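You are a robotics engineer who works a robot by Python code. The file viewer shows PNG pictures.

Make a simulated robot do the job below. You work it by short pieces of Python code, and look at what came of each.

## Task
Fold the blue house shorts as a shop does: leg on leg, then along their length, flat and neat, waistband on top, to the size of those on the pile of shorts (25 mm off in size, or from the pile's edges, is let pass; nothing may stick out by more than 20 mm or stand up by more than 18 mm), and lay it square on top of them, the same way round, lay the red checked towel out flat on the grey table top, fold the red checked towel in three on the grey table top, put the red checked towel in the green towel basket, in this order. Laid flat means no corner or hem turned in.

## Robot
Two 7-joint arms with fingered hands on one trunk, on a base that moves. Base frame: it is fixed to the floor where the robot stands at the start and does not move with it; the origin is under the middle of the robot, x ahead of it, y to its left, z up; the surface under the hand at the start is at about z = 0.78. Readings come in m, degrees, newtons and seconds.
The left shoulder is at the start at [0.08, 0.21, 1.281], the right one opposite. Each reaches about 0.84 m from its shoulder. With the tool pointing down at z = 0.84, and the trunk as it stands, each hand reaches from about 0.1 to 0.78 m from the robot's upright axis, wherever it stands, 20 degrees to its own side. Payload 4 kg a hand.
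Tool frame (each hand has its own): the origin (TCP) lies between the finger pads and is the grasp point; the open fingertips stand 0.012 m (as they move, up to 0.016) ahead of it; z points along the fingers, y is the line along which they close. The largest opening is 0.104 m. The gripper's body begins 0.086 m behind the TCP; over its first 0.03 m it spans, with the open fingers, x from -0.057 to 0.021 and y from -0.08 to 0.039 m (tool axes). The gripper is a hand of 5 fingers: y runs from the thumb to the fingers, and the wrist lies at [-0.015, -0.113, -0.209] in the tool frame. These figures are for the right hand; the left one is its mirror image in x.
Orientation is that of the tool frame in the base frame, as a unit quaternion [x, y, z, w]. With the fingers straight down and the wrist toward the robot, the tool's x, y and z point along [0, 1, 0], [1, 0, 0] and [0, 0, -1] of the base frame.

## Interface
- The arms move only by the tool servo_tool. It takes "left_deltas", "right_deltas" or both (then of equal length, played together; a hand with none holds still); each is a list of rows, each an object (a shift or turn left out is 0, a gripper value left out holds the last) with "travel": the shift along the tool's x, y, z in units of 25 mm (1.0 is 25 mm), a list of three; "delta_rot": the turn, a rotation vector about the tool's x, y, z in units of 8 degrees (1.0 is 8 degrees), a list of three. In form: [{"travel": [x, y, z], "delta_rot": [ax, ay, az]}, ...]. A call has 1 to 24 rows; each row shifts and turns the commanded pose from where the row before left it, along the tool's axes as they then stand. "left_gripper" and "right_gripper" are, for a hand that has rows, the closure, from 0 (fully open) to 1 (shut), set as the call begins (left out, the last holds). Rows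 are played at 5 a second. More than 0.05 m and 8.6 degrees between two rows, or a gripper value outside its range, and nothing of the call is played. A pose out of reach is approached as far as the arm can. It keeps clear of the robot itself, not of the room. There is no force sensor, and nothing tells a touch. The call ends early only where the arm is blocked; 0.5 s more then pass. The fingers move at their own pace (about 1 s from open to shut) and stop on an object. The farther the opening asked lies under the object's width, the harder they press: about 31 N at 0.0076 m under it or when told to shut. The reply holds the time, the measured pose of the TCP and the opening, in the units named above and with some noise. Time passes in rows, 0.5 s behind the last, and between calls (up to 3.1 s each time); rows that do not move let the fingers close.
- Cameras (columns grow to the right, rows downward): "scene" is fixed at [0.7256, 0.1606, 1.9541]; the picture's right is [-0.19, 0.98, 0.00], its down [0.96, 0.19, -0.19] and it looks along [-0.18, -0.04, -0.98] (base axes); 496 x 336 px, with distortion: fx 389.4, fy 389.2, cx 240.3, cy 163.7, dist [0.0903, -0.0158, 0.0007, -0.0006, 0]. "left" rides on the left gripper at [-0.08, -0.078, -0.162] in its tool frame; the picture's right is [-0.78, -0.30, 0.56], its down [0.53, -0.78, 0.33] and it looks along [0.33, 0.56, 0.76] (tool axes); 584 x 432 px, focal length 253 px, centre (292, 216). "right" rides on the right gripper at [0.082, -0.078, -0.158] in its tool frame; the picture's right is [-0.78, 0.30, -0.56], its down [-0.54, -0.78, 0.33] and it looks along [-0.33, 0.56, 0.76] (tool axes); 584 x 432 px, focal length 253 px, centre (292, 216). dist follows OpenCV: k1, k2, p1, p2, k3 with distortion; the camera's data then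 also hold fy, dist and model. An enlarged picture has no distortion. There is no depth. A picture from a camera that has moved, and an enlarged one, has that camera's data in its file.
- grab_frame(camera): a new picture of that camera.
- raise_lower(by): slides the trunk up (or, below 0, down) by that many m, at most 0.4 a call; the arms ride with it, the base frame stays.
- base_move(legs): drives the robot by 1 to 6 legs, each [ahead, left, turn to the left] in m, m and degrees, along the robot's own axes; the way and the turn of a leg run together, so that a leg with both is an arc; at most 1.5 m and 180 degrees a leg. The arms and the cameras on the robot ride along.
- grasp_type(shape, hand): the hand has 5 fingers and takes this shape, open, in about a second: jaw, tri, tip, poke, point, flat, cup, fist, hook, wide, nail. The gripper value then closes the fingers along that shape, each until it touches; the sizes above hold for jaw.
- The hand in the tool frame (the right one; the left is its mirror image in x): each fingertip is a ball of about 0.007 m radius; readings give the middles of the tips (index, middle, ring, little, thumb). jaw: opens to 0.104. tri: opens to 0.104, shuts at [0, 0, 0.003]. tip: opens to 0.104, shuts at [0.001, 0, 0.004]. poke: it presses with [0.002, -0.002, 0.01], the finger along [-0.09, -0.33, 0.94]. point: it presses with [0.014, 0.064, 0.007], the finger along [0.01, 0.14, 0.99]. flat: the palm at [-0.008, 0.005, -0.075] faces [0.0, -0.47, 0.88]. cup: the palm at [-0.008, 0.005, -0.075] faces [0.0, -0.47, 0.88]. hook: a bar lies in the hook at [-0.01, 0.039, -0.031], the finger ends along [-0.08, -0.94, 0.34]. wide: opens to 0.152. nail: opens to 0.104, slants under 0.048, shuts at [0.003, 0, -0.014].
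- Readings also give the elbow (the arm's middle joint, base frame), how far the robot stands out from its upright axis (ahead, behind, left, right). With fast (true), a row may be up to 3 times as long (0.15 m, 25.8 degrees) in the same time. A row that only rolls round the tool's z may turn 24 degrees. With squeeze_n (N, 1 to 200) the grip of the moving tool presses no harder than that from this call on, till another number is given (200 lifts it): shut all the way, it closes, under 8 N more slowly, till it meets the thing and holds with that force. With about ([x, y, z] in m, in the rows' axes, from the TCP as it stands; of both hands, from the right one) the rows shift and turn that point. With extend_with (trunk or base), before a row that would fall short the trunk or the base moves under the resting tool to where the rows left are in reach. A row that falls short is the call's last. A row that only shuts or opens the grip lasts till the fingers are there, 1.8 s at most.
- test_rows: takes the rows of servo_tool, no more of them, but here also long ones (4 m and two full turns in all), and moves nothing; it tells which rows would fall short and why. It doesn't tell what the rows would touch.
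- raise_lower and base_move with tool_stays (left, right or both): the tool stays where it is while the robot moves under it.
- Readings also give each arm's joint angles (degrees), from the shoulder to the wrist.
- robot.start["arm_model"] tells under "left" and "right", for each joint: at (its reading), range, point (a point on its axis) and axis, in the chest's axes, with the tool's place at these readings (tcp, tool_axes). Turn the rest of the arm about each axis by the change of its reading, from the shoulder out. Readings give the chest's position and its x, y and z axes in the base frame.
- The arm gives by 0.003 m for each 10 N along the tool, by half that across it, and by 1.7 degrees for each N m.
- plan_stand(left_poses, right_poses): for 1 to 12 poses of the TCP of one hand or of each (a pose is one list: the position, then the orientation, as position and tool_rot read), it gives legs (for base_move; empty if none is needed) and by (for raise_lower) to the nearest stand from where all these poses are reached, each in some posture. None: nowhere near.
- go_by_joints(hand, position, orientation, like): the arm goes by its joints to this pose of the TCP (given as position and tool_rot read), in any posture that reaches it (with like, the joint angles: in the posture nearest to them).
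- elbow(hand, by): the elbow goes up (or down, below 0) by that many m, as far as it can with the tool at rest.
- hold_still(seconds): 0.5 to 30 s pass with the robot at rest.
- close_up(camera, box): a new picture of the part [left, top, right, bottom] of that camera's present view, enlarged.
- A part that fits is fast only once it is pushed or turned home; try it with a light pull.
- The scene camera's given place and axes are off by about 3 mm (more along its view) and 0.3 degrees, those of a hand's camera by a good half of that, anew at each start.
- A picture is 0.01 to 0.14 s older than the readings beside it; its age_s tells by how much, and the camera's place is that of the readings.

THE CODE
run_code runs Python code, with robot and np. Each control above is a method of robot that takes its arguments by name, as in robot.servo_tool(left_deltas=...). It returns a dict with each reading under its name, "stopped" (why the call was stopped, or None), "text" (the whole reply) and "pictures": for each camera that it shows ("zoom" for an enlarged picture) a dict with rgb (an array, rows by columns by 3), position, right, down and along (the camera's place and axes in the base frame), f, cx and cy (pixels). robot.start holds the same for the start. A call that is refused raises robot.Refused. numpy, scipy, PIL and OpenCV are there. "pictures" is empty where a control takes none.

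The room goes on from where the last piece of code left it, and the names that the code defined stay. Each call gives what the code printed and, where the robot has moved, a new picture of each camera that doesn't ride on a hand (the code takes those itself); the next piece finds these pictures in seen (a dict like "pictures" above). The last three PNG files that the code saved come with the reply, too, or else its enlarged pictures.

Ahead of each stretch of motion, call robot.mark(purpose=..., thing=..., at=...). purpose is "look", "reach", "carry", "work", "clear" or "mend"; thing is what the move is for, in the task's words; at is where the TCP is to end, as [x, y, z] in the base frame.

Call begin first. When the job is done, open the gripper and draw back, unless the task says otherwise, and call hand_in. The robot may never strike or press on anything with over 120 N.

Request:
begin()

```text
The code runs in /workdir/runs/start0.
clock: 0.0
left_position: [0.3394, 0.3244, 1.0237]
left_tool_rot: [0.707, 0.707, 0.0, 0.0]
left_opening: 0.1037
left_shape: jaw
left_fingertips: [[-0.0063, 0.0579, 0.0027], [0.011, 0.0583, 0.004], [0.0279, 0.0608, -0.0002], [0.0432, 0.0565, -0.0189], [0.0003, -0.0583, 0.0022]]
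left_joint angles: [28.1, 9.7, 14.6, 133.9, 23.9, -112.8, -27.8]
left_elbow: [0.11, 0.22, 0.982]
right_position: [0.591, 0.0329, 1.0335]
right_tool_rot: [0.707, 0.707, -0.001, -0.001]
right_opening: 0.1035
right_shape: jaw
right_fingertips: [[0.006, 0.0579, 0.0022], [-0.0115, 0.059, 0.003], [-0.0277, 0.0586, 0.0004], [-0.0428, 0.057, -0.0189], [-0.0001, -0.0588, 0.0021]]
right_joint angles: [-0.8, 61.2, -54.3, 73.4, 19.1, -88.6, 51.7]
right_elbow: [0.338, -0.223, 1.126]
trunk travel left (down, up): [-0.656, 0.184]
robot x, y, heading: [0.0002, -0.0005, 0.0]
stands out: [0.67, 0.27, 0.39, 0.29]
chest position: [0.0031, 0.0009, 1.2805]
chest axes: [[1.0, 0.0, -0.0024], [0.0, 1.0, -0.0007], [0.0024, 0.0007, 1.0]]
at 0 s; pictures: scene
```

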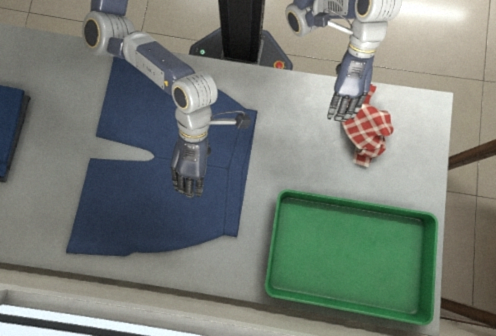

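```python
import json
from PIL import Image
s=robot.start
print({k:(v if k not in('pictures',) else list(v.keys())) for k,v in s.items()})
for c in ['scene','left','right']:
    r=robot.grab_frame(camera=c)
    p=r['pictures'][c]
    print(c,{k:v for k,v in p.items() if k!='rgb'})
    im=Image.fromarray(p['rgb'])
    im=im.resize((im.width*2,im.height*2),Image.LANCZOS)
    im.save(f'{c}.png')
```

```text
{'stopped': None, 'text': 'clock: 0.0\nleft_position: [0.3394, 0.3244, 1.0237]\nleft_tool_rot: [0.707, 0.707, 0.0, 0.0]\nleft_opening: 0.1037\nleft_shape: jaw\nleft_fingertips: [[-0.0063, 0.0579, 0.0027], [0.011, 0.0583, 0.004], [0.0279, 0.0608, -0.0002], [0.0432, 0.0565, -0.0189], [0.0003, -0.0583, 0.0022]]\nleft_joint angles: [28.1, 9.7, 14.6, 133.9, 23.9, -112.8, -27.8]\nleft_elbow: [0.11, 0.22, 0.982]\nright_position: [0.591, 0.0329, 1.0335]\nright_tool_rot: [0.707, 0.707, -0.001, -0.001]\nright_opening: 0.1035\nright_shape: jaw\nright_fingertips: [[0.006, 0.0579, 0.0022], [-0.0115, 0.059, 0.003], [-0.0277, 0.0586, 0.0004], [-0.0428, 0.057, -0.0189], [-0.0001, -0.0588, 0.0021]]\nright_joint angles: [-0.8, 61.2, -54.3, 73.4, 19.1, -88.6, 51.7]\nright_elbow: [0.338, -0.223, 1.126]\ntrunk travel left (down, up): [-0.656, 0.184]\nrobot x, y, heading: [0.0002, -0.0005, 0.0]\nstands out: [0.67, 0.27, 0.39, 0.29]\nchest position: [0.0031, 0.0009, 1.2805]\nchest axes: [[1.0, 0.0, -0.0024], [0.0, 1.0, -0.0007], [0.0024, 0.0007, 1.0]]', 'clock': 0.0, 'left_position': [0.3394, 0.3244, 1.0237], 'left_tool_rot': [0.707, 0.707, 0.0, 0.0], 'left_opening': 0.1037, 'left_shape': 'jaw', 'left_fingertips': [[-0.0063, 0.0579, 0.0027], [0.011, 0.0583, 0.004], [0.0279, 0.0608, -0.0002], [0.0432, 0.0565, -0.0189], [0.0003, -0.0583, 0.0022]], 'left_joint angles': [28.1, 9.7, 14.6, 133.9, 23.9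, -112.8, -27.8], 'left_elbow': [0.11, 0.22, 0.982], 'right_position': [0.591, 0.0329, 1.0335], 'right_tool_rot': [0.707, 0.707, -0.001, -0.001], 'right_opening': 0.1035, 'right_shape': 'jaw', 'right_fingertips': [[0.006, 0.0579, 0.0022], [-0.0115, 0.059, 0.003], [-0.0277, 0.0586, 0.0004], [-0.0428, 0.057, -0.0189], [-0.0001, -0.0588, 0.0021]], 'right_joint angles': [-0.8, 61.2, -54.3, 73.4, 19.1, -88.6, 51.7], 'right_elbow': [0.338, -0.223, 1.126], 'trunk travel left (down, up)': [-0.656, 0.184], 'robot x, y, heading': [0.0002, -0.0005, 0.0], 'stands out': [0.67, 0.27, 0.39, 0.29], 'chest position': [0.0031, 0.0009, 1.2805], 'chest axes': [[1.0, 0.0, -0.0024], [0.0, 1.0, -0.0007], [0.0024, 0.0007, 1.0]], 'pictures': ['scene', 'right', 'left'], 'arm_model': {'left': {'at': [28.13, 9.68, 14.61, 133.9, 23.9, -112.77, -27.76], 'range': [[-107.0, 107.0], [-66.0, 124.0], [-147.0, 147.0], [2.0, 147.0], [-164.0, 164.0], [-115.0, 115.0], [-172.0, 172.0]], 'point': [[0.0768, 0.2091, 0.0704], [0.0769, 0.2091, 0.0004], [0.0905, 0.2163, -0.0883], [0.1077, 0.2197, -0.2985], [0.1354, 0.2504, -0.2096], [0.2202, 0.3379, -0.0459], [0.2626, 0.3379, -0.1017]], 'axis': [[-0.0024, -0.0007, 1.0], [0.4714, -0.8819, 0.0005], [-0.1507, -0.08, 0.9853], [0.6754, -0.7361, 0.0435], [-0.4156, -0.4288, -0.8021], [0.3707, -0.8852, 0.2812], [-0.605, -0.0004, 0.7962]], 'slides': [False, False, False, False, False, False, False], 'tcp': [0.3345, 0.323, -0.2547], 'tool_axes': [[0.0002, 1.0, 0.0007], [1.0, -0.0002, 0.004], [0.004, 0.0007, -1.0]]}, 'right': {'at': [-0.78, 61.22, -54.27, 73.44, 19.12, -88.58, 51.73], 'range': [[-107.0, 107.0], [-66.0, 124.0], [-147.0, 147.0], [2.0, 147.0], [-164.0, 164.0], [-115.0, 115.0], [-172.0, 172.0]], 'point': [[0.0768, -0.2109, 0.0701], [0.0769, -0.2109, 0.0001], [0.1559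, -0.2098, -0.043], [0.3348, -0.2235, -0.1539], [0.3683, -0.1437, -0.1077], [0.4719, 0.0164, -0.0353], [0.5142, 0.0164, -0.0911]], 'axis': [[0.0024, 0.0007, -1.0], [0.0136, -0.9999, -0.0006], [0.8775, 0.0122, -0.4794], [0.3971, -0.5791, 0.712], [0.5079, 0.7848, 0.3551], [0.6256, -0.6194, 0.4743], [0.6046, 0.0007, -0.7965]], 'slides': [False, False, False, False, False, False, False], 'tcp': [0.5861, 0.0315, -0.2441], 'tool_axes': [[-0.0004, 1.0, 0.0006], [1.0, 0.0004, 0.0035], [0.0035, 0.0006, -1.0]]}}}
scene {'position': array([0.7256, 0.1606, 1.9541]), 'right': array([-0.1886,  0.982 ,  0.    ]), 'down': array([ 0.9649,  0.1854, -0.1861]), 'along': array([-0.1827, -0.0351, -0.9825]), 'f': 389.4, 'cx': 240.3, 'cy': 163.7, 'fy': 389.2, 'dist': array([ 0.0903, -0.0158,  0.0007, -0.0006,  0.    ]), 'model': 'radial', 'age_s': 0.028}
left {'position': array([0.2619, 0.2444, 1.1857]), 'right': array([-0.2971, -0.7766, -0.5556]), 'down': array([-0.7768,  0.535 , -0.3324]), 'along': array([ 0.5553,  0.3328, -0.7622]), 'f': 253.1, 'cx': 292.0, 'cy': 216.0, 'age_s': 0.033}
right {'position': array([0.514 , 0.1142, 1.1921]), 'right': array([ 0.2972, -0.7753,  0.5572]), 'down': array([-0.7775, -0.5353, -0.3302]), 'along': array([ 0.5542, -0.335 , -0.7619]), 'f': 253.1, 'cx': 292.0, 'cy': 216.0, 'age_s': 0.029}
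at 0 s; pictures: scene.png, left.png, right.png
```

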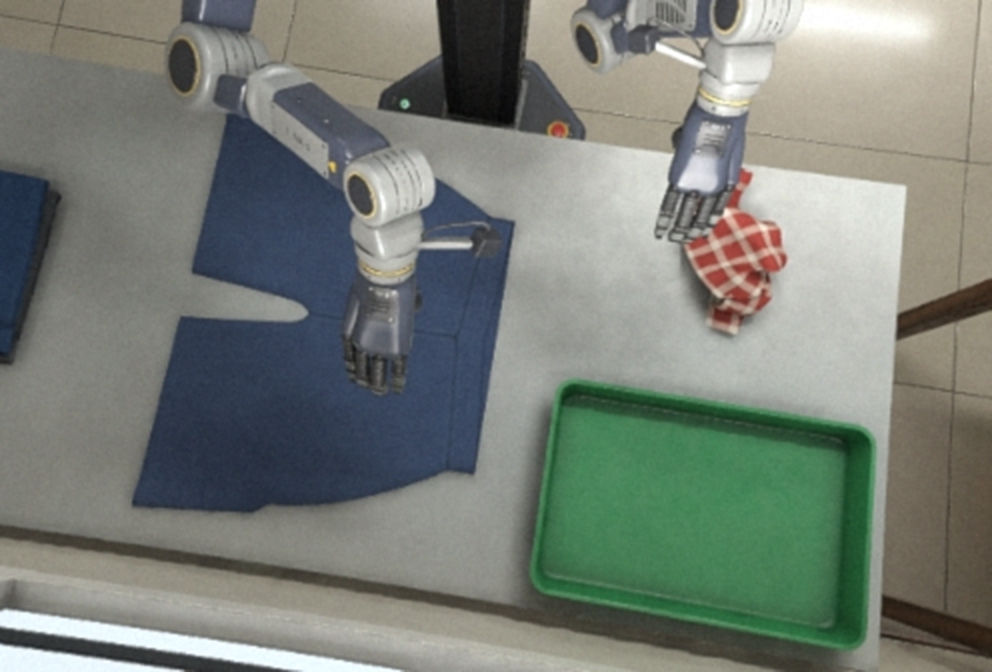

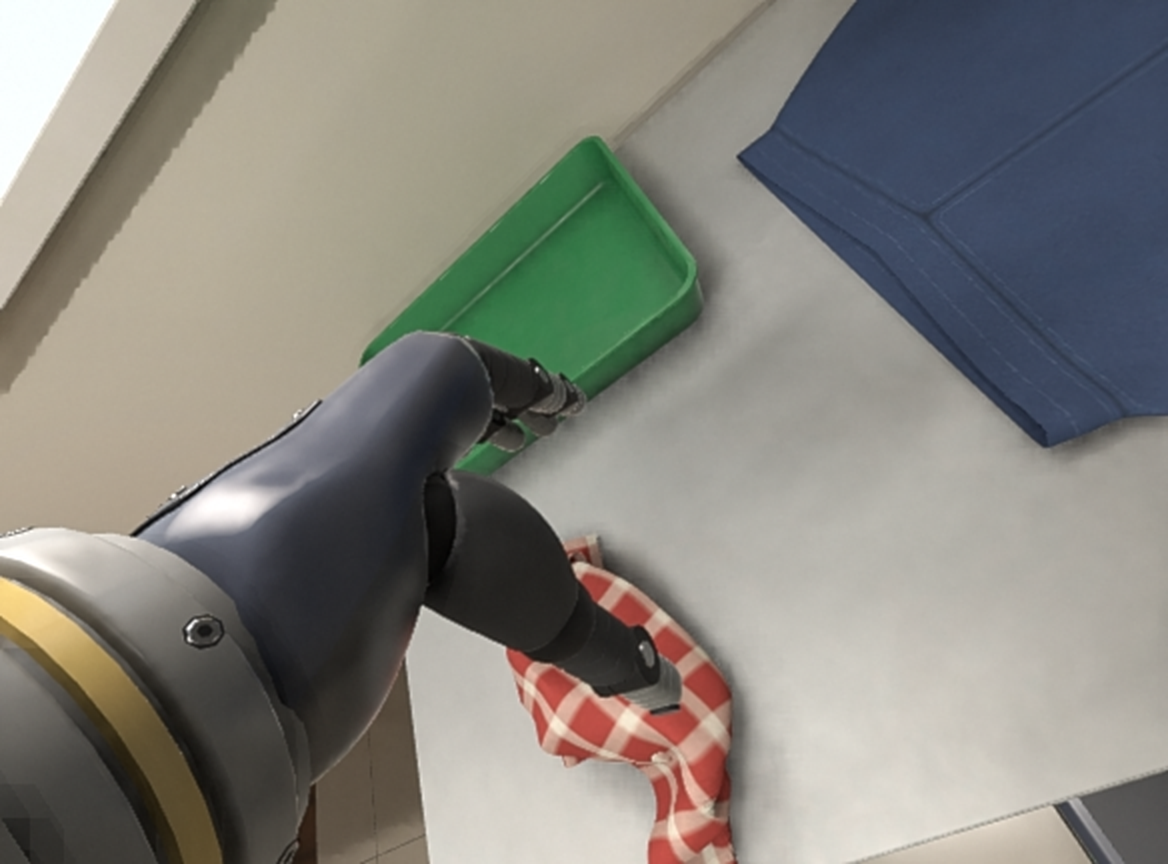

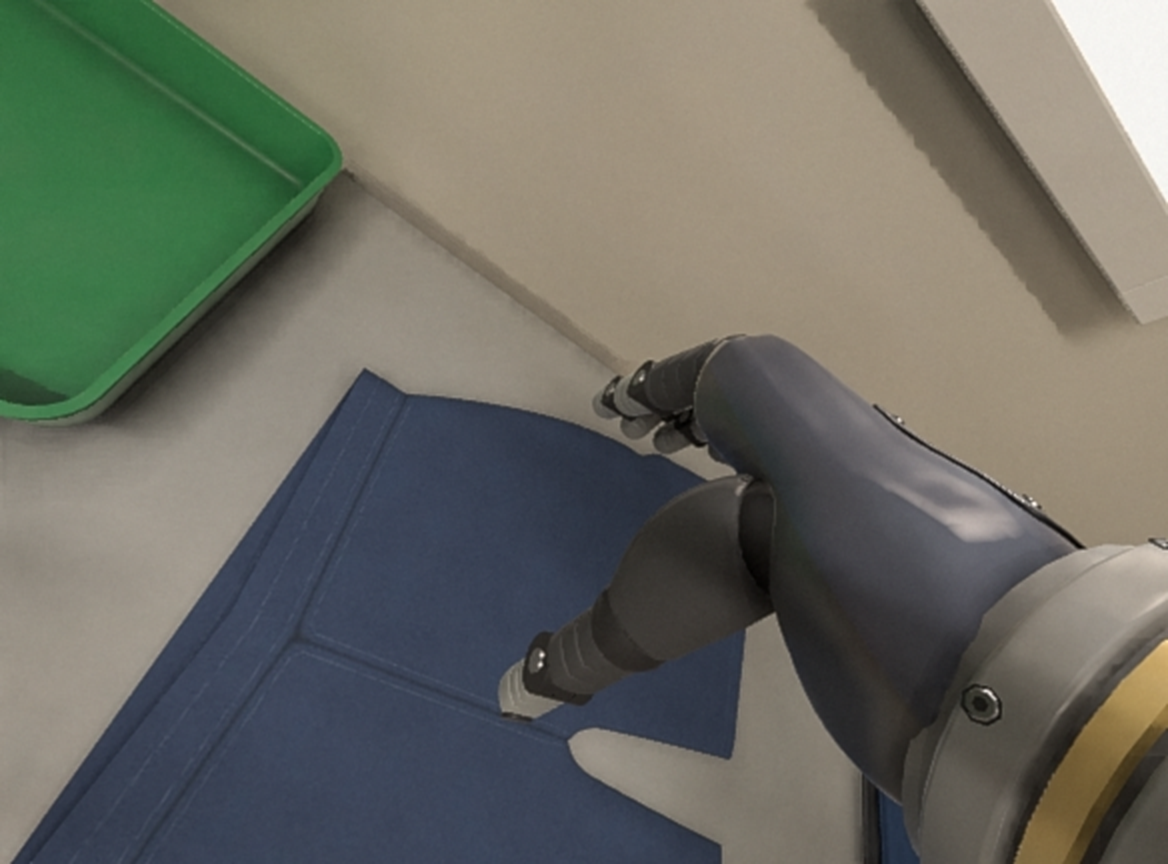

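```python
import cv2, numpy as np
from PIL import Image, ImageDraw
from scipy.spatial.transform import Rotation as Rot, Slerp
np.set_printoptions(precision=4,suppress=True,linewidth=160)
ZT=0.78
def proj(p,P):
    P=np.asarray(P,float); d=P-p['position']
    x=d@p['right'];y=d@p['down'];z=d@p['along']
    z=np.where(z<1e-3,np.nan,z)
    x=x/z;y=y/z
    if 'dist' in p and p['dist'] is not None:
        k1,k2,p1,p2,k3=p['dist'];r2=x*x+y*y
        k=1+k1*r2+k2*r2**2+k3*r2**3
        x,y=x*k+2*p1*x*y+p2*(r2+2*x*x), y*k+p1*(r2+2*y*y)+2*p2*x*y
    return np.stack([p['f']*x+p['cx'],p.get('fy',p['f'])*y+p['cy']],-1)
def ray(p,u,v):
    K=np.array([[p['f'],0,p['cx']],[0,p.get('fy',p['f']),p['cy']],[0,0,1.]])
    if 'dist' in p and p['dist'] is not None:
        x,y=cv2.undistortPoints(np.array([[[u,v]]],float),K,np.array(p['dist'],float))[0,0]
    else: x,y=(u-K[0,2])/K[0,0],(v-K[1,2])/K[1,1]
    d=p['along']+x*p['right']+y*p['down']; return d/np.linalg.norm(d)
def unp(p,u,v,z=None):
    z=ZT if z is None else z
    d=ray(p,u,v); return p['position']+d*(z-p['position'][2])/d[2]
def tri(obs):
    A=np.zeros((3,3));b=np.zeros(3)
    for p,u,v in obs:
        d=ray(p,u,v);M=np.eye(3)-np.outer(d,d);A+=M;b+=M@p['position']
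    X=np.linalg.solve(A,b)
    return X,[float(np.linalg.norm(np.cross(X-p['position'],ray(p,u,v)))) for p,u,v in obs]
def top(p,x0,x1,y0,y1,z=None,res=0.001,grid=0.05,name=None,gain=1.0,pts=()):
    # view as the robot sees it: +x up, +y left
    z=ZT if z is None else z
    xs=np.arange(x1,x0,-res);ys=np.arange(y1,y0,-res)
    X,Y=np.meshgrid(xs,ys,indexing='ij')
    uv=proj(p,np.stack([X,Y,np.full_like(X,z)],-1)); uv=np.nan_to_num(uv,nan=-10).astype(np.float32)
    im=cv2.remap(p['rgb'],uv[...,0],uv[...,1],cv2.INTER_CUBIC)
    if gain!=1: im=(255*(im/255.)**(1/gain)).astype(np.uint8)
    raw=im.copy()
    I=Image.fromarray(im);D=ImageDraw.Draw(I,'RGBA')
    if grid:
        for x in np.arange(np.ceil(x0/grid)*grid,x1,grid):
            r=(x1-x)/res;D.line([(0,r),(I.width,r)],fill=(255,255,0,60));D.text((2,r-11),f'{x:.2f}',fill=(255,255,0,255))
        for y in np.arange(np.ceil(y0/grid)*grid,y1,grid):
            c=(y1-y)/res;D.line([(c,0),(c,I.height)],fill=(255,255,0,60));D.text((c+2,2),f'{y:.2f}',fill=(255,255,0,255))
    for q in pts:
        r=(x1-q[0])/res;c=(y1-q[1])/res;D.ellipse([c-3,r-3,c+3,r+3],outline=(255,0,255,255))
    if name:I.save(name)
    return raw
def grab(c): return robot.grab_frame(camera=c)['pictures'][c]
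def zoom(c,box): return robot.close_up(camera=c,box=box)['pictures']['zoom']
def save(p,name,k=2,gain=1.0):
    im=p['rgb']
    if gain!=1: im=(255*(im/255.)**(1/gain)).astype(np.uint8)
    I=Image.fromarray(im);I.resize((int(I.width*k),int(I.height*k)),Image.LANCZOS).save(name)
S0=grab('scene');L0=grab('left');R0=grab('right')
top(S0,0.1,1.1,-0.75,0.8,res=0.00125,name='a.png')
z=zoom('scene',[0,60,120,200]);print({k:v for k,v in z.items() if k!='rgb'},z['rgb'].shape);save(z,'b.png',2,1.4)
top(R0,0.1,1.1,-0.9,0.6,res=0.00125,name='c.png',gain=1.3)
# triangulate waistband corners
print(tri([(S0,474/2,473/2),(L0,738/2,157/2),(R0,365/2,368/2)]))
print(tri([(S0,515/2,222/2),(L0,1045/2,446/2)]))
print(tri([(S0,308/2,314/2),(R0,568/2,741/2)]))
print(tri([(S0,180/2,317/2),(R0,731/2,758/2)]))
```

```text
{'position': array([0.7256, 0.1606, 1.9541]), 'right': array([-0.1886,  0.982 ,  0.    ]), 'down': array([ 0.9649,  0.1854, -0.1861]), 'along': array([-0.1827, -0.0351, -0.9825]), 'f': 931.0, 'cx': 611.8, 'cy': 244.6, 'age_s': 0.028} (331, 496, 3)
(array([0.7257, 0.1453, 0.7961]), [0.005459082435126158, 0.0030835049358438724, 0.004822114522759215])
(array([0.3402, 0.1393, 0.8082]), [0.0012684509971654238, 0.0012684509971654177])
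(array([ 0.5411, -0.1383,  0.8042]), [0.000762626276663276, 0.0007626262766634041])
(array([ 0.5807, -0.3239,  0.7992]), [0.0009883468896513736, 0.0009883468896510264])
at 0 s; pictures: a.png, b.png, c.png
```

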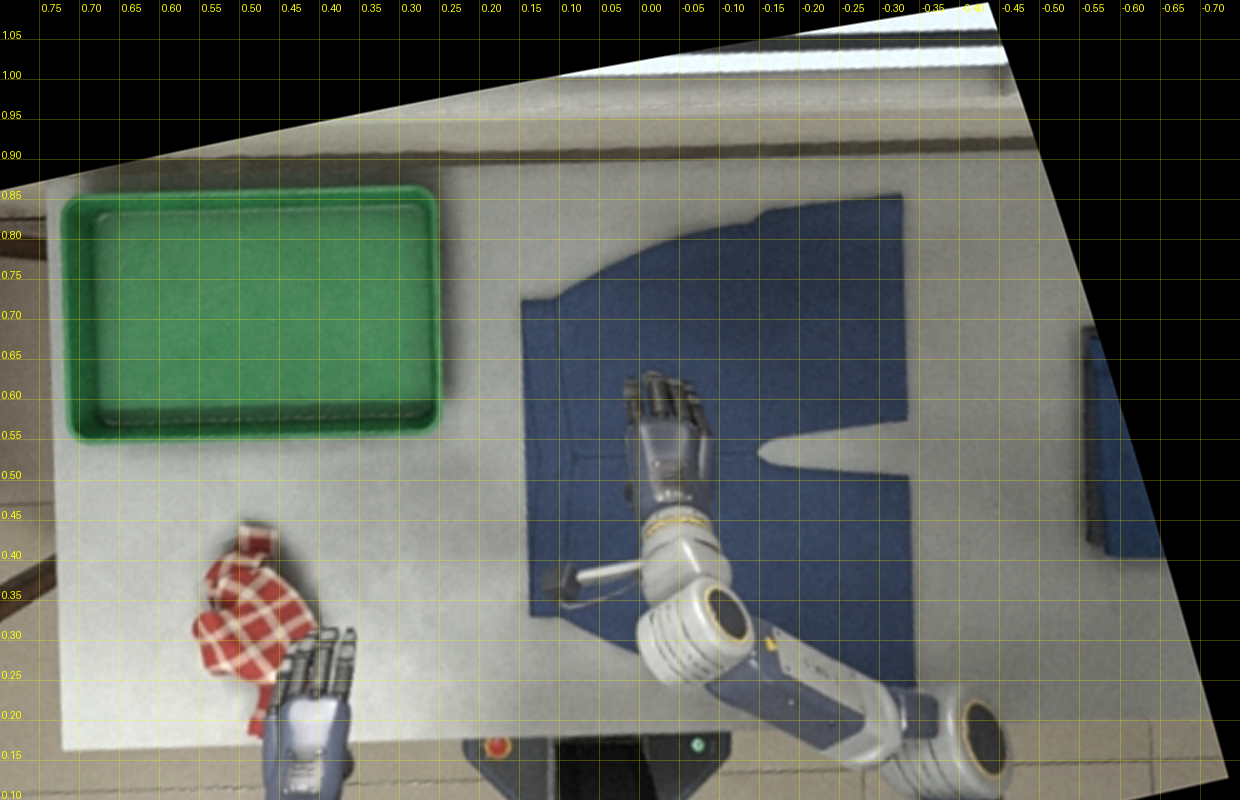

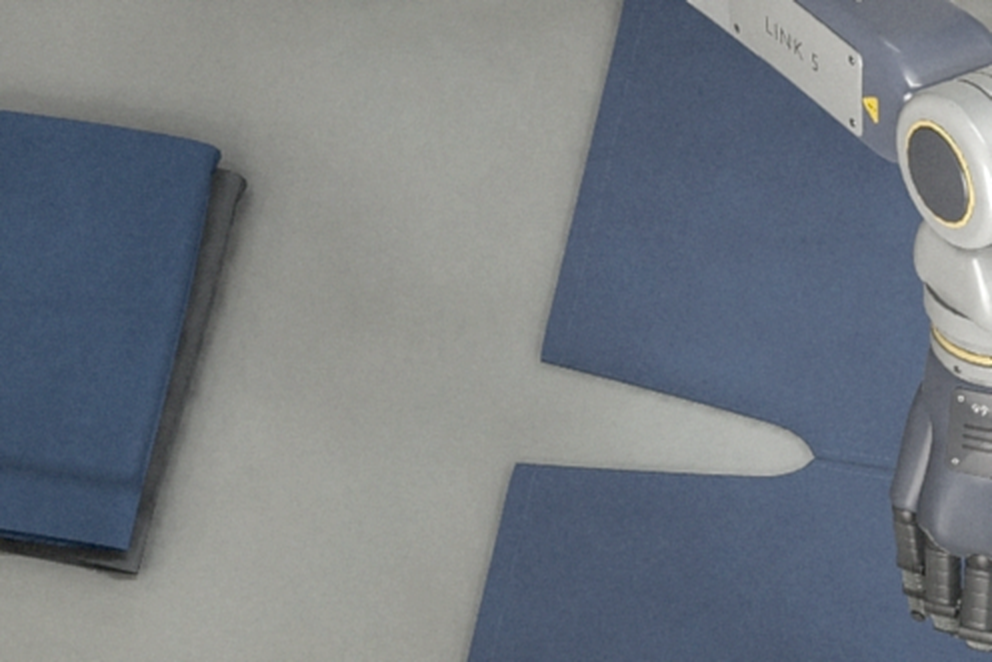

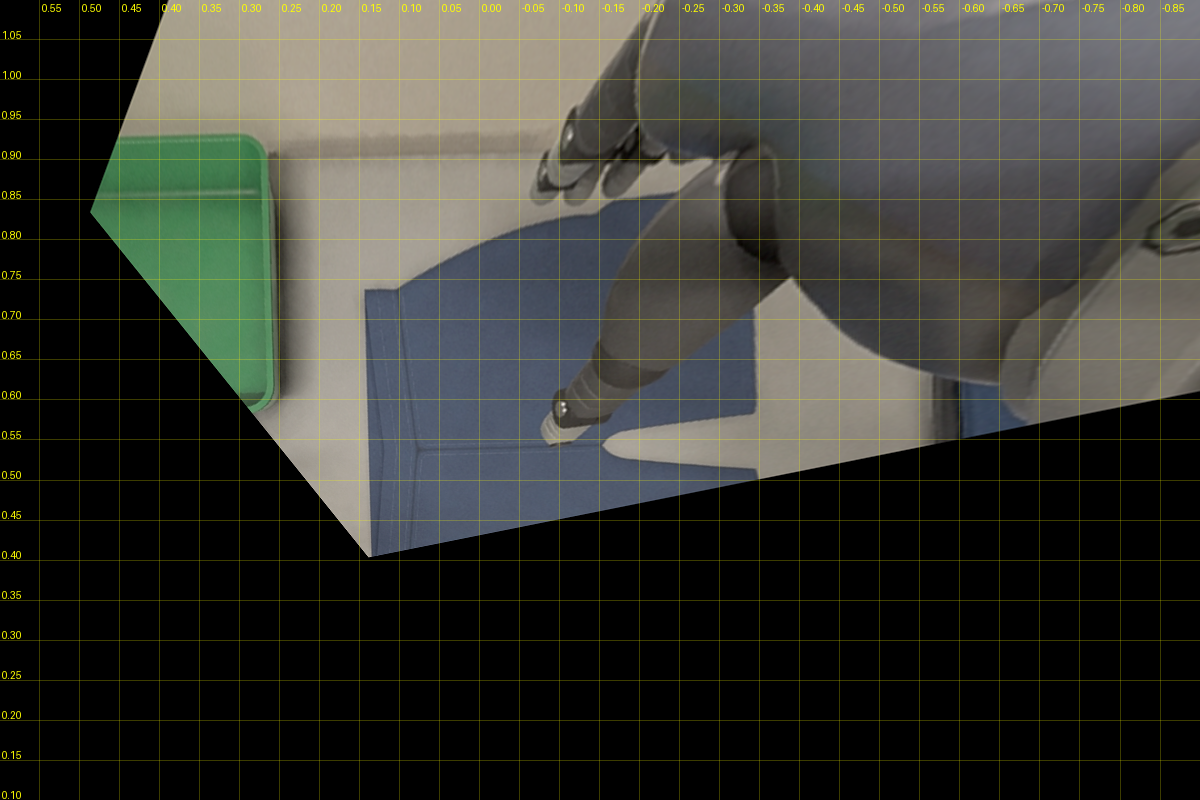

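```python
Z1=zoom('scene',[0,78,83,133]);Z2=zoom('scene',[0,135,83,190])
print({k:v for k,v in Z1.items() if k!='rgb'})
I=np.vstack([Z1['rgb'],Z2['rgb']]);save({'rgb':I},'a.png',2,1.5)
Z3=zoom('right',[400,360,500,432]);save(Z3,'b.png',2,1.5)
print({k:v for k,v in Z3.items() if k!='rgb'},Z3['rgb'].shape)
top(L0,0.1,1.0,-0.5,0.8,res=0.00125,name='c.png',gain=1.3)
```

```text
{'position': array([0.7256, 0.1606, 1.9541]), 'right': array([-0.1886,  0.982 ,  0.    ]), 'down': array([ 0.9649,  0.1854, -0.1861]), 'along': array([-0.1827, -0.0351, -0.9825]), 'f': 2367.4, 'cx': 1425.4, 'cy': 512.1, 'age_s': 0.028}
{'position': array([0.514 , 0.1142, 1.1921]), 'right': array([ 0.2972, -0.7753,  0.5572]), 'down': array([-0.7775, -0.5353, -0.3302]), 'along': array([ 0.5542, -0.335 , -0.7619]), 'f': 1478.3, 'cx': -630.7, 'cy': -829.4, 'age_s': 0.029} (432, 584, 3)
at 0 s; pictures: a.png, b.png, c.png
```

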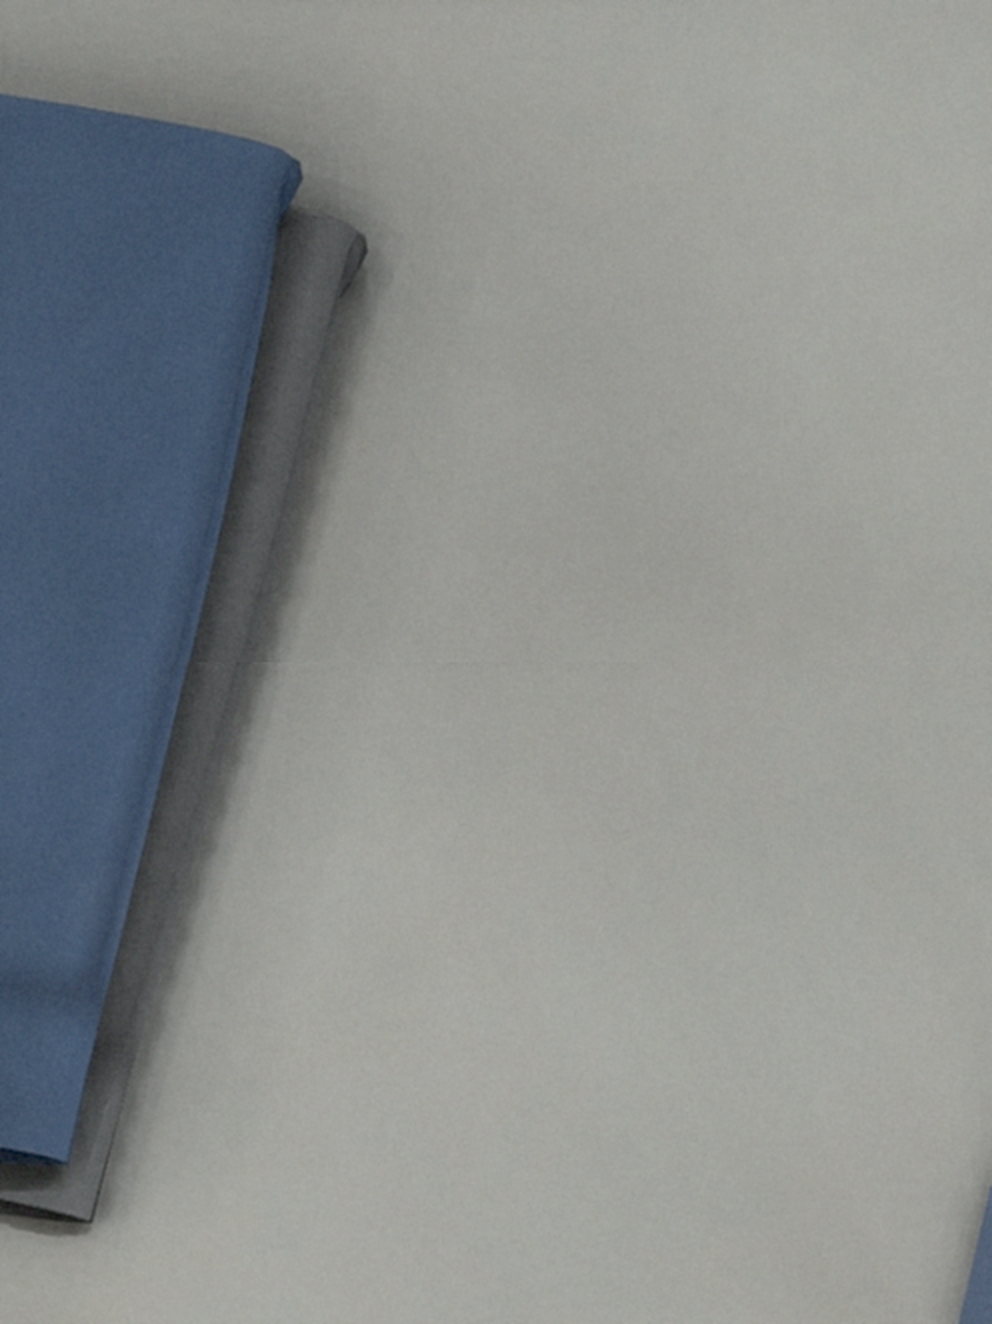

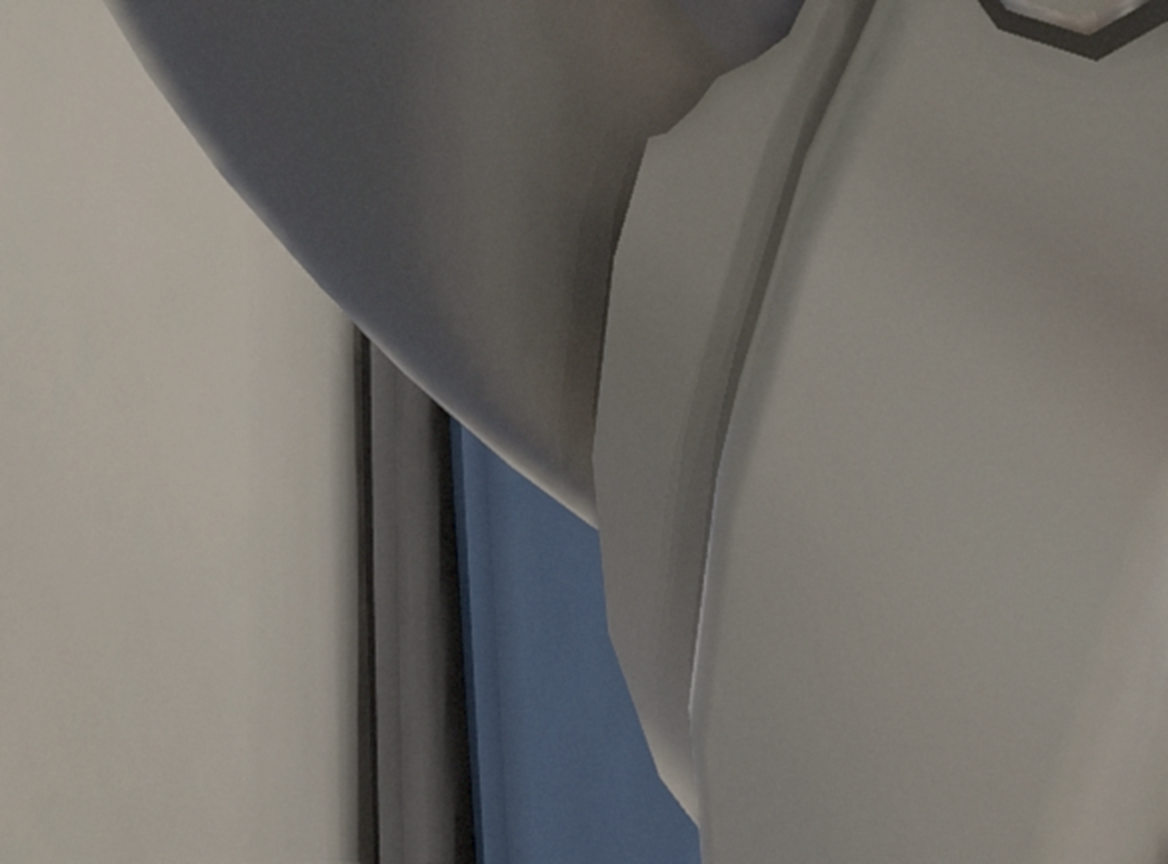

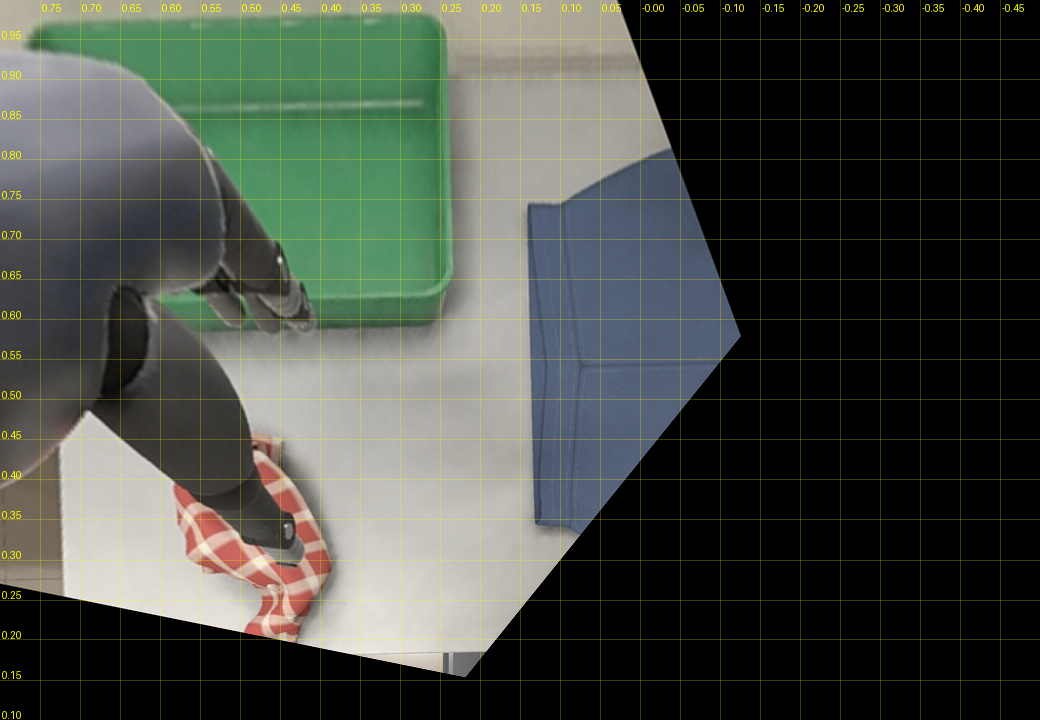

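```python
def zoom_at(c,p,P,half=45):
    u,v=proj(p,P)
    H,W=p['rgb'].shape[:2]
    hh=half*H/W
    u=min(max(u,half),W-half);v=min(max(v,hh),H-hh)
    return zoom(c,[int(u-half),int(v-hh),int(u+half),int(v+hh)])
def sheet(zs,name,cols=3,gain=1.3,step=50):
    W=max(z['rgb'].shape[1] for z in zs);H=max(z['rgb'].shape[0] for z in zs)
    rows=(len(zs)+cols-1)//cols
    I=Image.new('RGB',(W*cols,H*rows))
    for i,z in enumerate(zs):
        im=(255*(z['rgb']/255.)**(1/gain)).astype(np.uint8)
        J=Image.fromarray(im);D=ImageDraw.Draw(J,'RGBA')
        if step:
            for x in range(0,J.width,step): D.line([(x,0),(x,J.height)],fill=(255,255,0,40));D.text((x+1,0),str(x),fill=(255,255,0,255))
            for y in range(step,J.height,step): D.line([(0,y),(J.width,y)],fill=(255,255,0,40));D.text((0,y),str(y),fill=(255,255,0,255))
        I.paste(J,((i%cols)*W,(i//cols)*H))
    I.save(name)
A=[0.73,0.143,0.79];B=[0.535,0.08,0.79]
zs=[zoom_at('left',L0,A,50),zoom_at('right',R0,A,50),zoom_at('scene',S0,A,42),zoom_at('left',L0,B,50),zoom_at('right',R0,B,50),zoom_at('scene',S0,B,42)]
sheet(zs,'a.png')
```

```text
at 0 s; pictures: a.png
```

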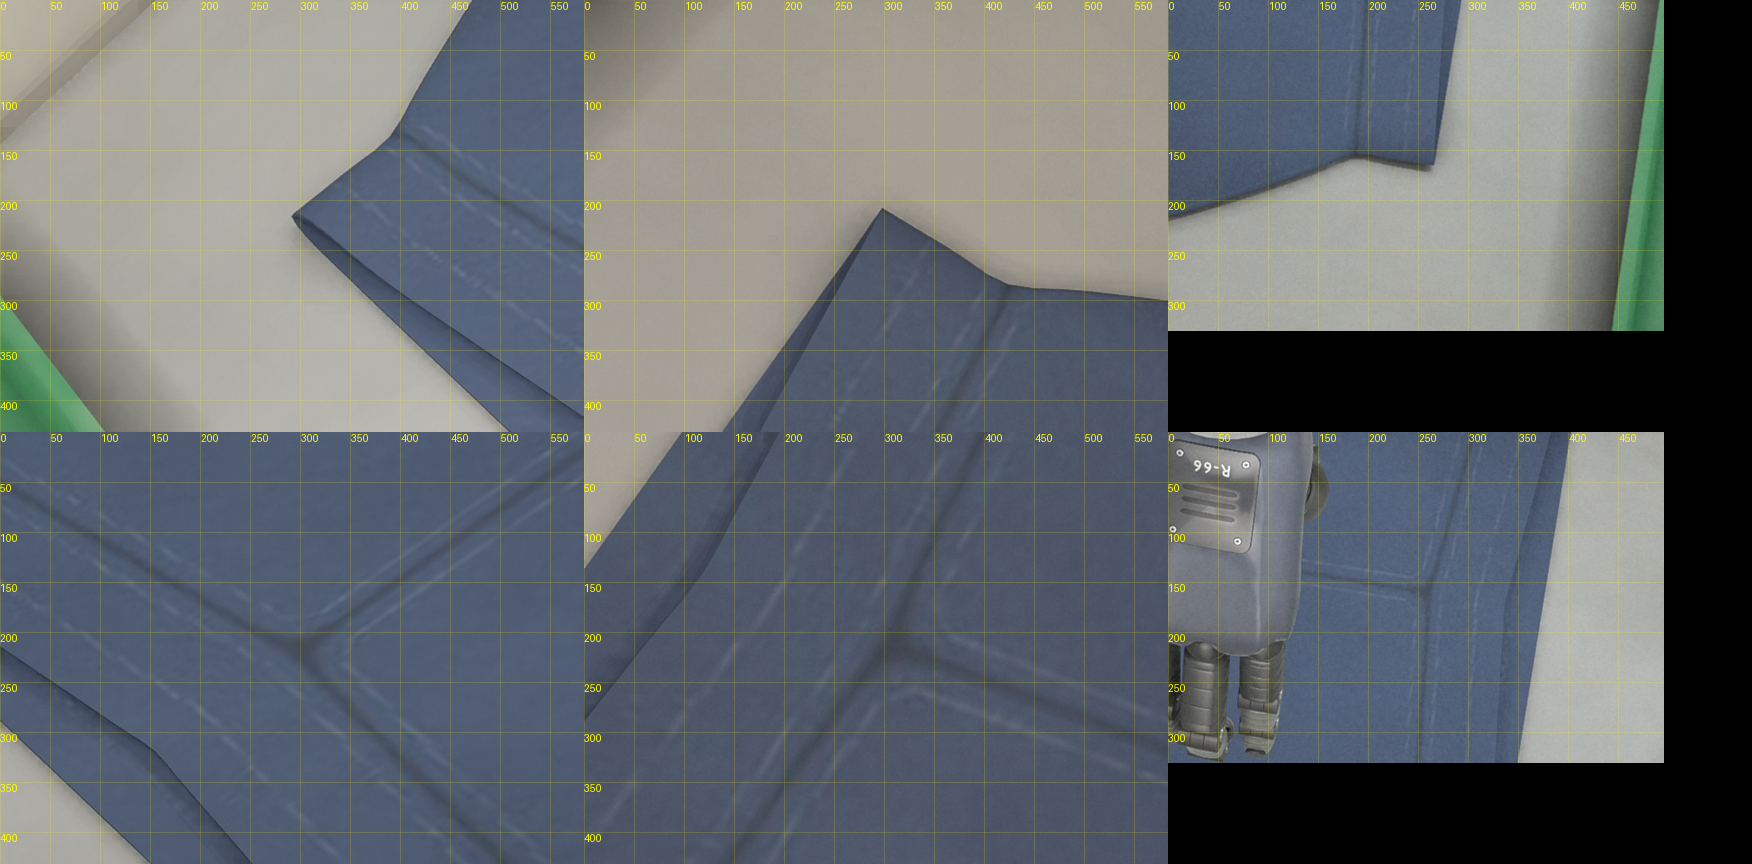

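```python
XA,e=tri([(zs[0],291,215),(zs[1],298,208)]);print(XA,e, unp(zs[2],266,163,XA[2]))
XB,e=tri([(zs[3],302,217),(zs[4],311,215)]);print(XB,e, unp(zs[5],256,158,XB[2]))
for z in (0.78,0.79):
    print([unp(zs[i],*uv,z) for i,uv in enumerate([(291,215),(298,208),(266,163),(302,217),(311,215),(256,158)])])
print(robot.test_rows.__doc__)
print([a for a in dir(robot) if not a.startswith('_')])
```

```text
[0.7327 0.1432 0.7908] [0.0003270723930629989, 0.0003270723930631246] [0.7254 0.151  0.7908]
[0.5372 0.0765 0.7863] [0.00019166601444383733, 0.00019166601444376279] [0.5296 0.0831 0.7863]
[array([0.7453, 0.1402, 0.78  ]), array([0.7388, 0.1443, 0.78  ]), array([0.7254, 0.1509, 0.78  ]), array([0.5415, 0.0737, 0.78  ]), array([0.5376, 0.0761, 0.78  ]), array([0.5286, 0.0827, 0.78  ])]
[array([0.7334, 0.1428, 0.79  ]), array([0.7333, 0.1436, 0.79  ]), array([0.7254, 0.151 , 0.79  ]), array([0.5346, 0.0779, 0.79  ]), array([0.5371, 0.077 , 0.79  ]), array([0.5302, 0.0834, 0.79  ])]
None
['Refused', 'start']
at 0 s; pictures: none, as the robot has not moved
```

```python
SOFF=np.array([0.0075,-0.007,0])
def fix(p):
    q=dict(p)
    if abs(p['position'][2]-1.9541)<1e-3 and abs(p['position'][0]-0.7256)<1e-4: q['position']=p['position']+SOFF
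    return q
def grab(c): return fix(robot.grab_frame(camera=c)['pictures'][c])
def zoom(c,box): return fix(robot.close_up(camera=c,box=[int(b) for b in box])['pictures']['zoom'])
S0=fix(S0)
Zs=zoom('scene',[20,30,300,290])
top(Zs,0.15,0.95,-0.45,0.25,z=0.786,res=0.0008,name='a.png',gain=1.4)
Zb=zoom('scene',[170,0,310,95]);save(Zb,'b.png',2,1.8)
def Rd(yaw=0,pitch=0,roll=0):
    # tool down; yaw about base z (0: fingers away from robot); pitch>0: tool z leans toward the finger side; roll about tool y
    R0=Rot.from_quat([0.70710678,0.70710678,0,0])
    return Rot.from_euler('z',yaw,degrees=True)*R0*Rot.from_euler('x',-pitch,degrees=True)*Rot.from_euler('y',roll,degrees=True)
print(Rd(0,30).as_matrix())
def P7(p,R): return [float(a) for a in list(p)+list(R.as_quat())]
for lp,rp in [([P7([0.715,0.12,0.795],Rd())],[P7([0.84,-0.305,0.795],Rd())]),
              ([P7([0.715,0.12,0.795],Rd()),P7([0.35,0.115,0.81],Rd(0,20))],[P7([0.84,-0.305,0.795],Rd()),P7([0.24,-0.32,0.81],Rd(0,20))]),
              ([P7([0.84,0.12,0.795],Rd())],[P7([0.88,-0.305,0.795],Rd())]),
              ([P7([0.92,0.12,0.795],Rd())],[P7([0.92,-0.305,0.795],Rd())])]:
    r=robot.plan_stand(left_poses=lp,right_poses=rp);print(r['text'])
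```

```text
[[ 0.     0.866  0.5  ]
 [ 1.     0.     0.   ]
 [ 0.     0.5   -0.866]]
legs: [[0.225, 0.0, 0.0]]
by: -0.1
legs: [[0.225, -0.075, 0.0]]
by: -0.1
legs: [[0.225, -0.075, 0.0]]
by: -0.2
legs: [[0.225, -0.075, 0.0]]
by: -0.3
at 0 s; pictures: scene, a.png, b.png
```

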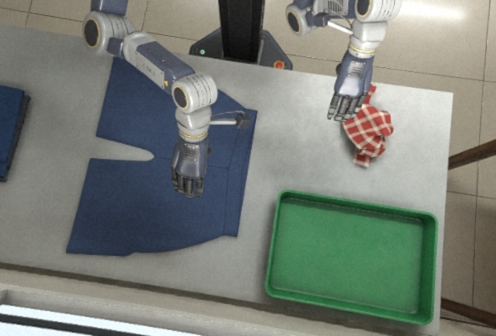

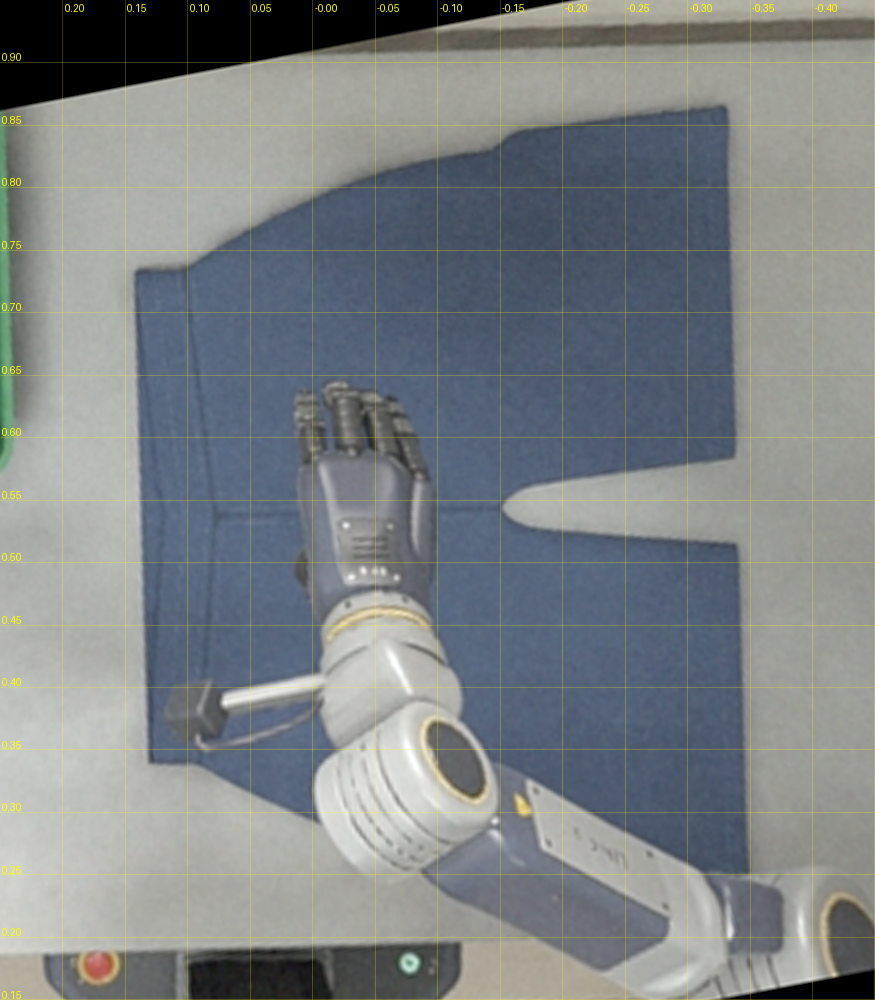

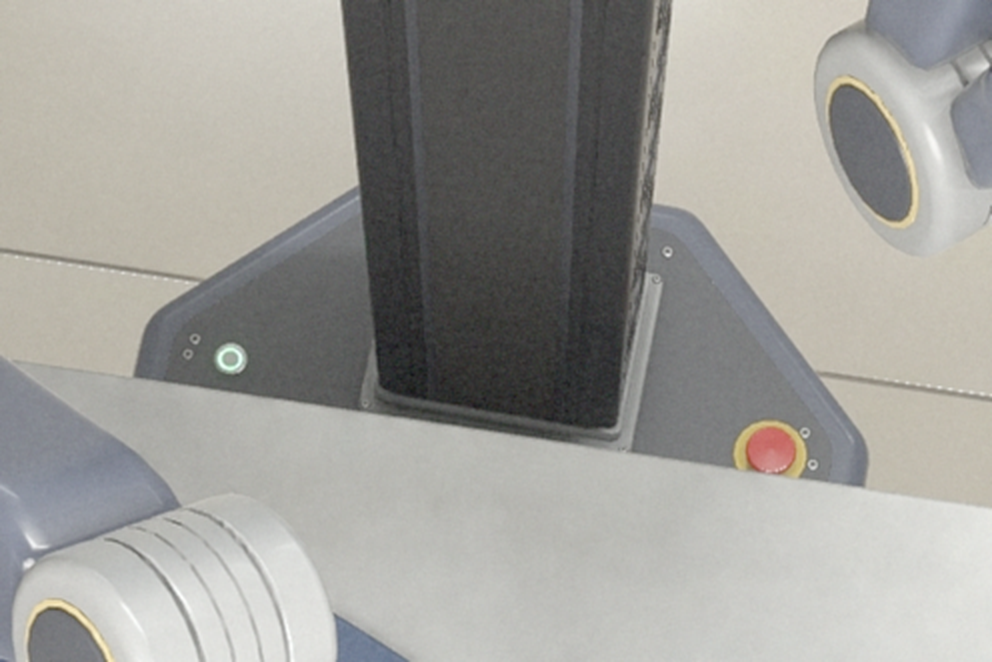

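```python
from scipy.optimize import least_squares
AM=robot.start['arm_model']
def fk(h,q,full=False):
    m=AM[h];R=np.eye(3);t=np.zeros(3);pts=[]
    for i in range(7):
        a=np.array(m['axis'][i]);p=np.array(m['point'][i])
        pts.append(R@p+t)
        Ri=Rot.from_rotvec(a/np.linalg.norm(a)*np.radians(q[i]-m['at'][i])).as_matrix()
        t=R@(p-Ri@p)+t;R=R@Ri
    T=R@np.array(m['tcp'])+t;RT=R@np.array(m['tool_axes']).T
    return (T,RT,pts) if full else (T,RT)
def chest(base,dz=0):
    Rz=Rot.from_euler('z',base[2],degrees=True).as_matrix()
    return np.array([base[0],base[1],0])+Rz@np.array([0.0031,0.0009,0])+[0,0,1.2805+dz], Rz@np.array([[1,0,-0.0024],[0,1,-0.0007],[0.0024,0.0007,1]]).T
def ik(h,p,R,base,dz,q0,w=0.002):
    c,Rc=chest(base,dz);pl=Rc.T@(np.array(p)-c);Rl=Rc.T@R.as_matrix()
    rg=np.array(AM[h]['range']);mid=rg.mean(1);hw=(rg[:,1]-rg[:,0])/2
    q0=np.clip(q0,rg[:,0]+.1,rg[:,1]-.1)
    def f(q):
        T,RT=fk(h,q)
        return np.r_[(T-pl)*10,Rot.from_matrix(RT@Rl.T).as_rotvec()*2,w*(q-q0)/57,0.01*((q-mid)/hw)**5]
    s=least_squares(f,q0,bounds=(rg[:,0],rg[:,1]),x_scale=50,max_nfev=60)
    T,RT,pts=fk(h,s.x,True)
    return s.x,np.linalg.norm(T-pl),np.degrees(Rot.from_matrix(RT@Rl.T).magnitude()),np.min(hw-abs(s.x-mid)),Rc@pts[3]+c
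def chk(h,poses,base,dz,q0=None,pr=True):
    q=np.array(AM[h]['at'] if q0 is None else q0,float);out=[]
    for p,R in poses:
        q,e,a,m,el=ik(h,p,R,base,dz,q);out.append((e,a,m))
        if pr:print(h[0],np.round(p,3),'err %.3f %.1f marg %.0f'%(e,a,m),np.round(q),np.round(el,2))
    return out
for base,dz in [((0.12,-0.10,0),-0.05),((0.10,-0.10,0),-0.1),((0.10,-0.05,0),-0.1),((0.15,-0.05,0),0),((0.08,-0.1,15),-0.05)]:
    print(base,dz)
    chk('left',[([0.715,0.12,0.795],Rd()),([0.54,0.12,0.95],Rd(0,10)),([0.35,0.115,0.81],Rd(0,20))],base,dz)
    chk('right',[([0.845,-0.305,0.795],Rd()),([0.54,-0.31,1.07],Rd(0,10)),([0.35,-0.315,0.98],Rd(0,15)),([0.245,-0.32,0.81],Rd(0,20))],base,dz)
```

```text
(0.12, -0.1, 0) -0.05
l [0.715 0.12  0.795] err 0.000 0.0 marg 55 [  3.  25.   1.  72.   2. -60.  -4.] [0.31 0.12 0.95]
l [0.54 0.12 0.95] err 0.000 0.0 marg 17 [  5.  -1.   3. 130.   5. -83.  -6.] [0.17 0.11 0.93]
l [0.35  0.115 0.81 ] err 0.000 0.0 marg 9 [  73.  -57.    8.  120.   70.  -69. -109.] [ 0.13 -0.14  1.09]
r [ 0.845 -0.305  0.795] err 0.000 0.0 marg 23 [ 11.  58. -48.  25.  33. -40.  12.] [ 0.44 -0.37  1.06]
r [ 0.54 -0.31  1.07] err 0.000 0.0 marg 12 [ 67.  71. -73. 135.  47. -90.  55.] [ 0.29 -0.58  1.13]
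r [ 0.35  -0.315  0.98 ] err 0.046 12.8 marg 0 [ 107.  113. -147.  147.  -43.  -22.  126.] [ 0.11 -0.57  1.36]
r [ 0.245 -0.32   0.81 ] err 0.102 34.0 marg 0 [ 107.   80. -147.  138.   18.  -46.   56.] [ 0.1  -0.59  1.19]
(0.1, -0.1, 0) -0.1
l [0.715 0.12  0.795] err 0.000 0.0 marg 48 [  3.  31.   0.  73.   2. -67.  -4.] [0.32 0.12 0.91]
l [0.54 0.12 0.95] err 0.000 0.0 marg 17 [ 13.  13.  -6. 130.   6. -96.  -3.] [0.23 0.12 0.88]
l [0.35  0.115 0.81 ] err 0.000 0.0 marg 5 [ 71. -61.   4. 131.  66. -66. -99.] [ 0.09 -0.15  1.05]
r [ 0.845 -0.305  0.795] err 0.000 0.0 marg 22 [  8.  62. -32.  24.  24. -46.   7.] [ 0.43 -0.35  1.03]
r [ 0.54 -0.31  1.07] err 0.000 0.0 marg 19 [ 63.  83. -64. 128.  59. -90.  56.] [ 0.3  -0.58  1.14]
r [ 0.35  -0.315  0.98 ] err 0.050 15.1 marg 0 [ 107.   14.  -49.  147.   67. -115.   -9.] [ 0.15 -0.36  0.89]
r [ 0.245 -0.32   0.81 ] err 0.084 28.4 marg 0 [ 107.   87. -147.  147.    9.  -48.   66.] [ 0.08 -0.59  1.18]
(0.1, -0.05, 0) -0.1
l [0.715 0.12  0.795] err 0.000 0.0 marg 48 [ -2.  31.  -2.  73.  -2. -67.   4.] [0.32 0.15 0.91]
l [0.54 0.12 0.95] err 0.000 0.0 marg 17 [-12.  13.   5. 130.  -6. -96.   3.] [0.23 0.15 0.88]
l [0.35  0.115 0.81 ] err 0.000 0.0 marg 8 [-70. -58.  -5. 130. -66. -67.  97.] [0.09 0.41 1.04]
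r [ 0.845 -0.305  0.795] err 0.000 0.0 marg 19 [ 12.  63. -30.  21.  27. -45.  -2.] [ 0.43 -0.32  1.03]
r [ 0.54 -0.31  1.07] err 0.000 0.0 marg 20 [ 71.  74. -59. 127.  60. -91.  41.] [ 0.26 -0.54  1.09]
r [ 0.35  -0.315  0.98 ] err 0.040 7.3 marg 0 [ 107.   11.  -40.  147.   65. -115.  -18.] [ 0.15 -0.3   0.88]
r [ 0.245 -0.32   0.81 ] err 0.000 0.0 marg 17 [  67.  -49.   37.  123.   83.  -92. -102.] [ 0.1  -0.04  0.99]
(0.15, -0.05, 0) 0
l [0.715 0.12  0.795] err 0.000 0.0 marg 63 [ -2.  18.  -2.  71.  -3. -52.   6.] [0.3  0.16 0.99]
l [0.54 0.12 0.95] err 0.000 0.0 marg 17 [ -3. -16.  -5. 130.  -7. -67.   7.] [0.13 0.17 1.  ]
l [0.35  0.115 0.81 ] err 0.000 0.0 marg 8 [-38. -58. -13. 108. -95. -44. 113.] [0.02 0.33 1.14]
r [ 0.845 -0.305  0.795] err 0.000 0.0 marg 24 [ 18.  52. -48.  26.  36. -34.   4.] [ 0.44 -0.34  1.09]
r [ 0.54 -0.31  1.07] err 0.000 0.0 marg 9 [ 84.  31. -69. 138.  31. -95.  14.] [ 0.23 -0.41  1.02]
r [ 0.35  -0.315  0.98 ] err 0.043 14.1 marg 0 [ 107.  110. -147.  147.  -15.  -29.   98.] [ 0.14 -0.52  1.4 ]
r [ 0.245 -0.32   0.81 ] err 0.118 39.6 marg 0 [ 107.   81. -147.  124.   32.  -35.   41.] [ 0.13 -0.54  1.25]
(0.08, -0.1, 15) -0.05
l [0.715 0.12  0.795] err 0.000 0.0 marg 39 [-13.  45.  -2.  41.   2. -49.  -1.] [0.3  0.13 1.  ]
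l [0.54 0.12 0.95] err 0.000 0.0 marg 34 [-11.  16.  -2. 112.   2. -81.  -1.] [0.17 0.13 0.94]
l [0.35  0.115 0.81 ] err 0.000 0.0 marg 21 [-15. -45.   1. 119.   6. -17.  -6.] [-0.12  0.12  1.03]
r [ 0.845 -0.305  0.795] err 0.000 0.0 marg 29 [ 30.  54. -40.  31.  28. -42.   7.] [ 0.44 -0.35  1.04]
r [ 0.54 -0.31  1.07] err 0.000 0.0 marg 11 [ 88.  61. -67. 136.  47. -94.  42.] [ 0.27 -0.53  1.08]
r [ 0.35  -0.315  0.98 ] err 0.016 5.3 marg 0 [ 85. -45.  30. 147.  79. -98. -75.] [ 0.15 -0.07  1.03]
r [ 0.245 -0.32   0.81 ] err 0.000 0.0 marg 14 [  80.  -52.   38.  111.   86.  -89. -114.] [ 0.12 -0.05  1.06]
at 0 s; pictures: none, as the robot has not moved
```

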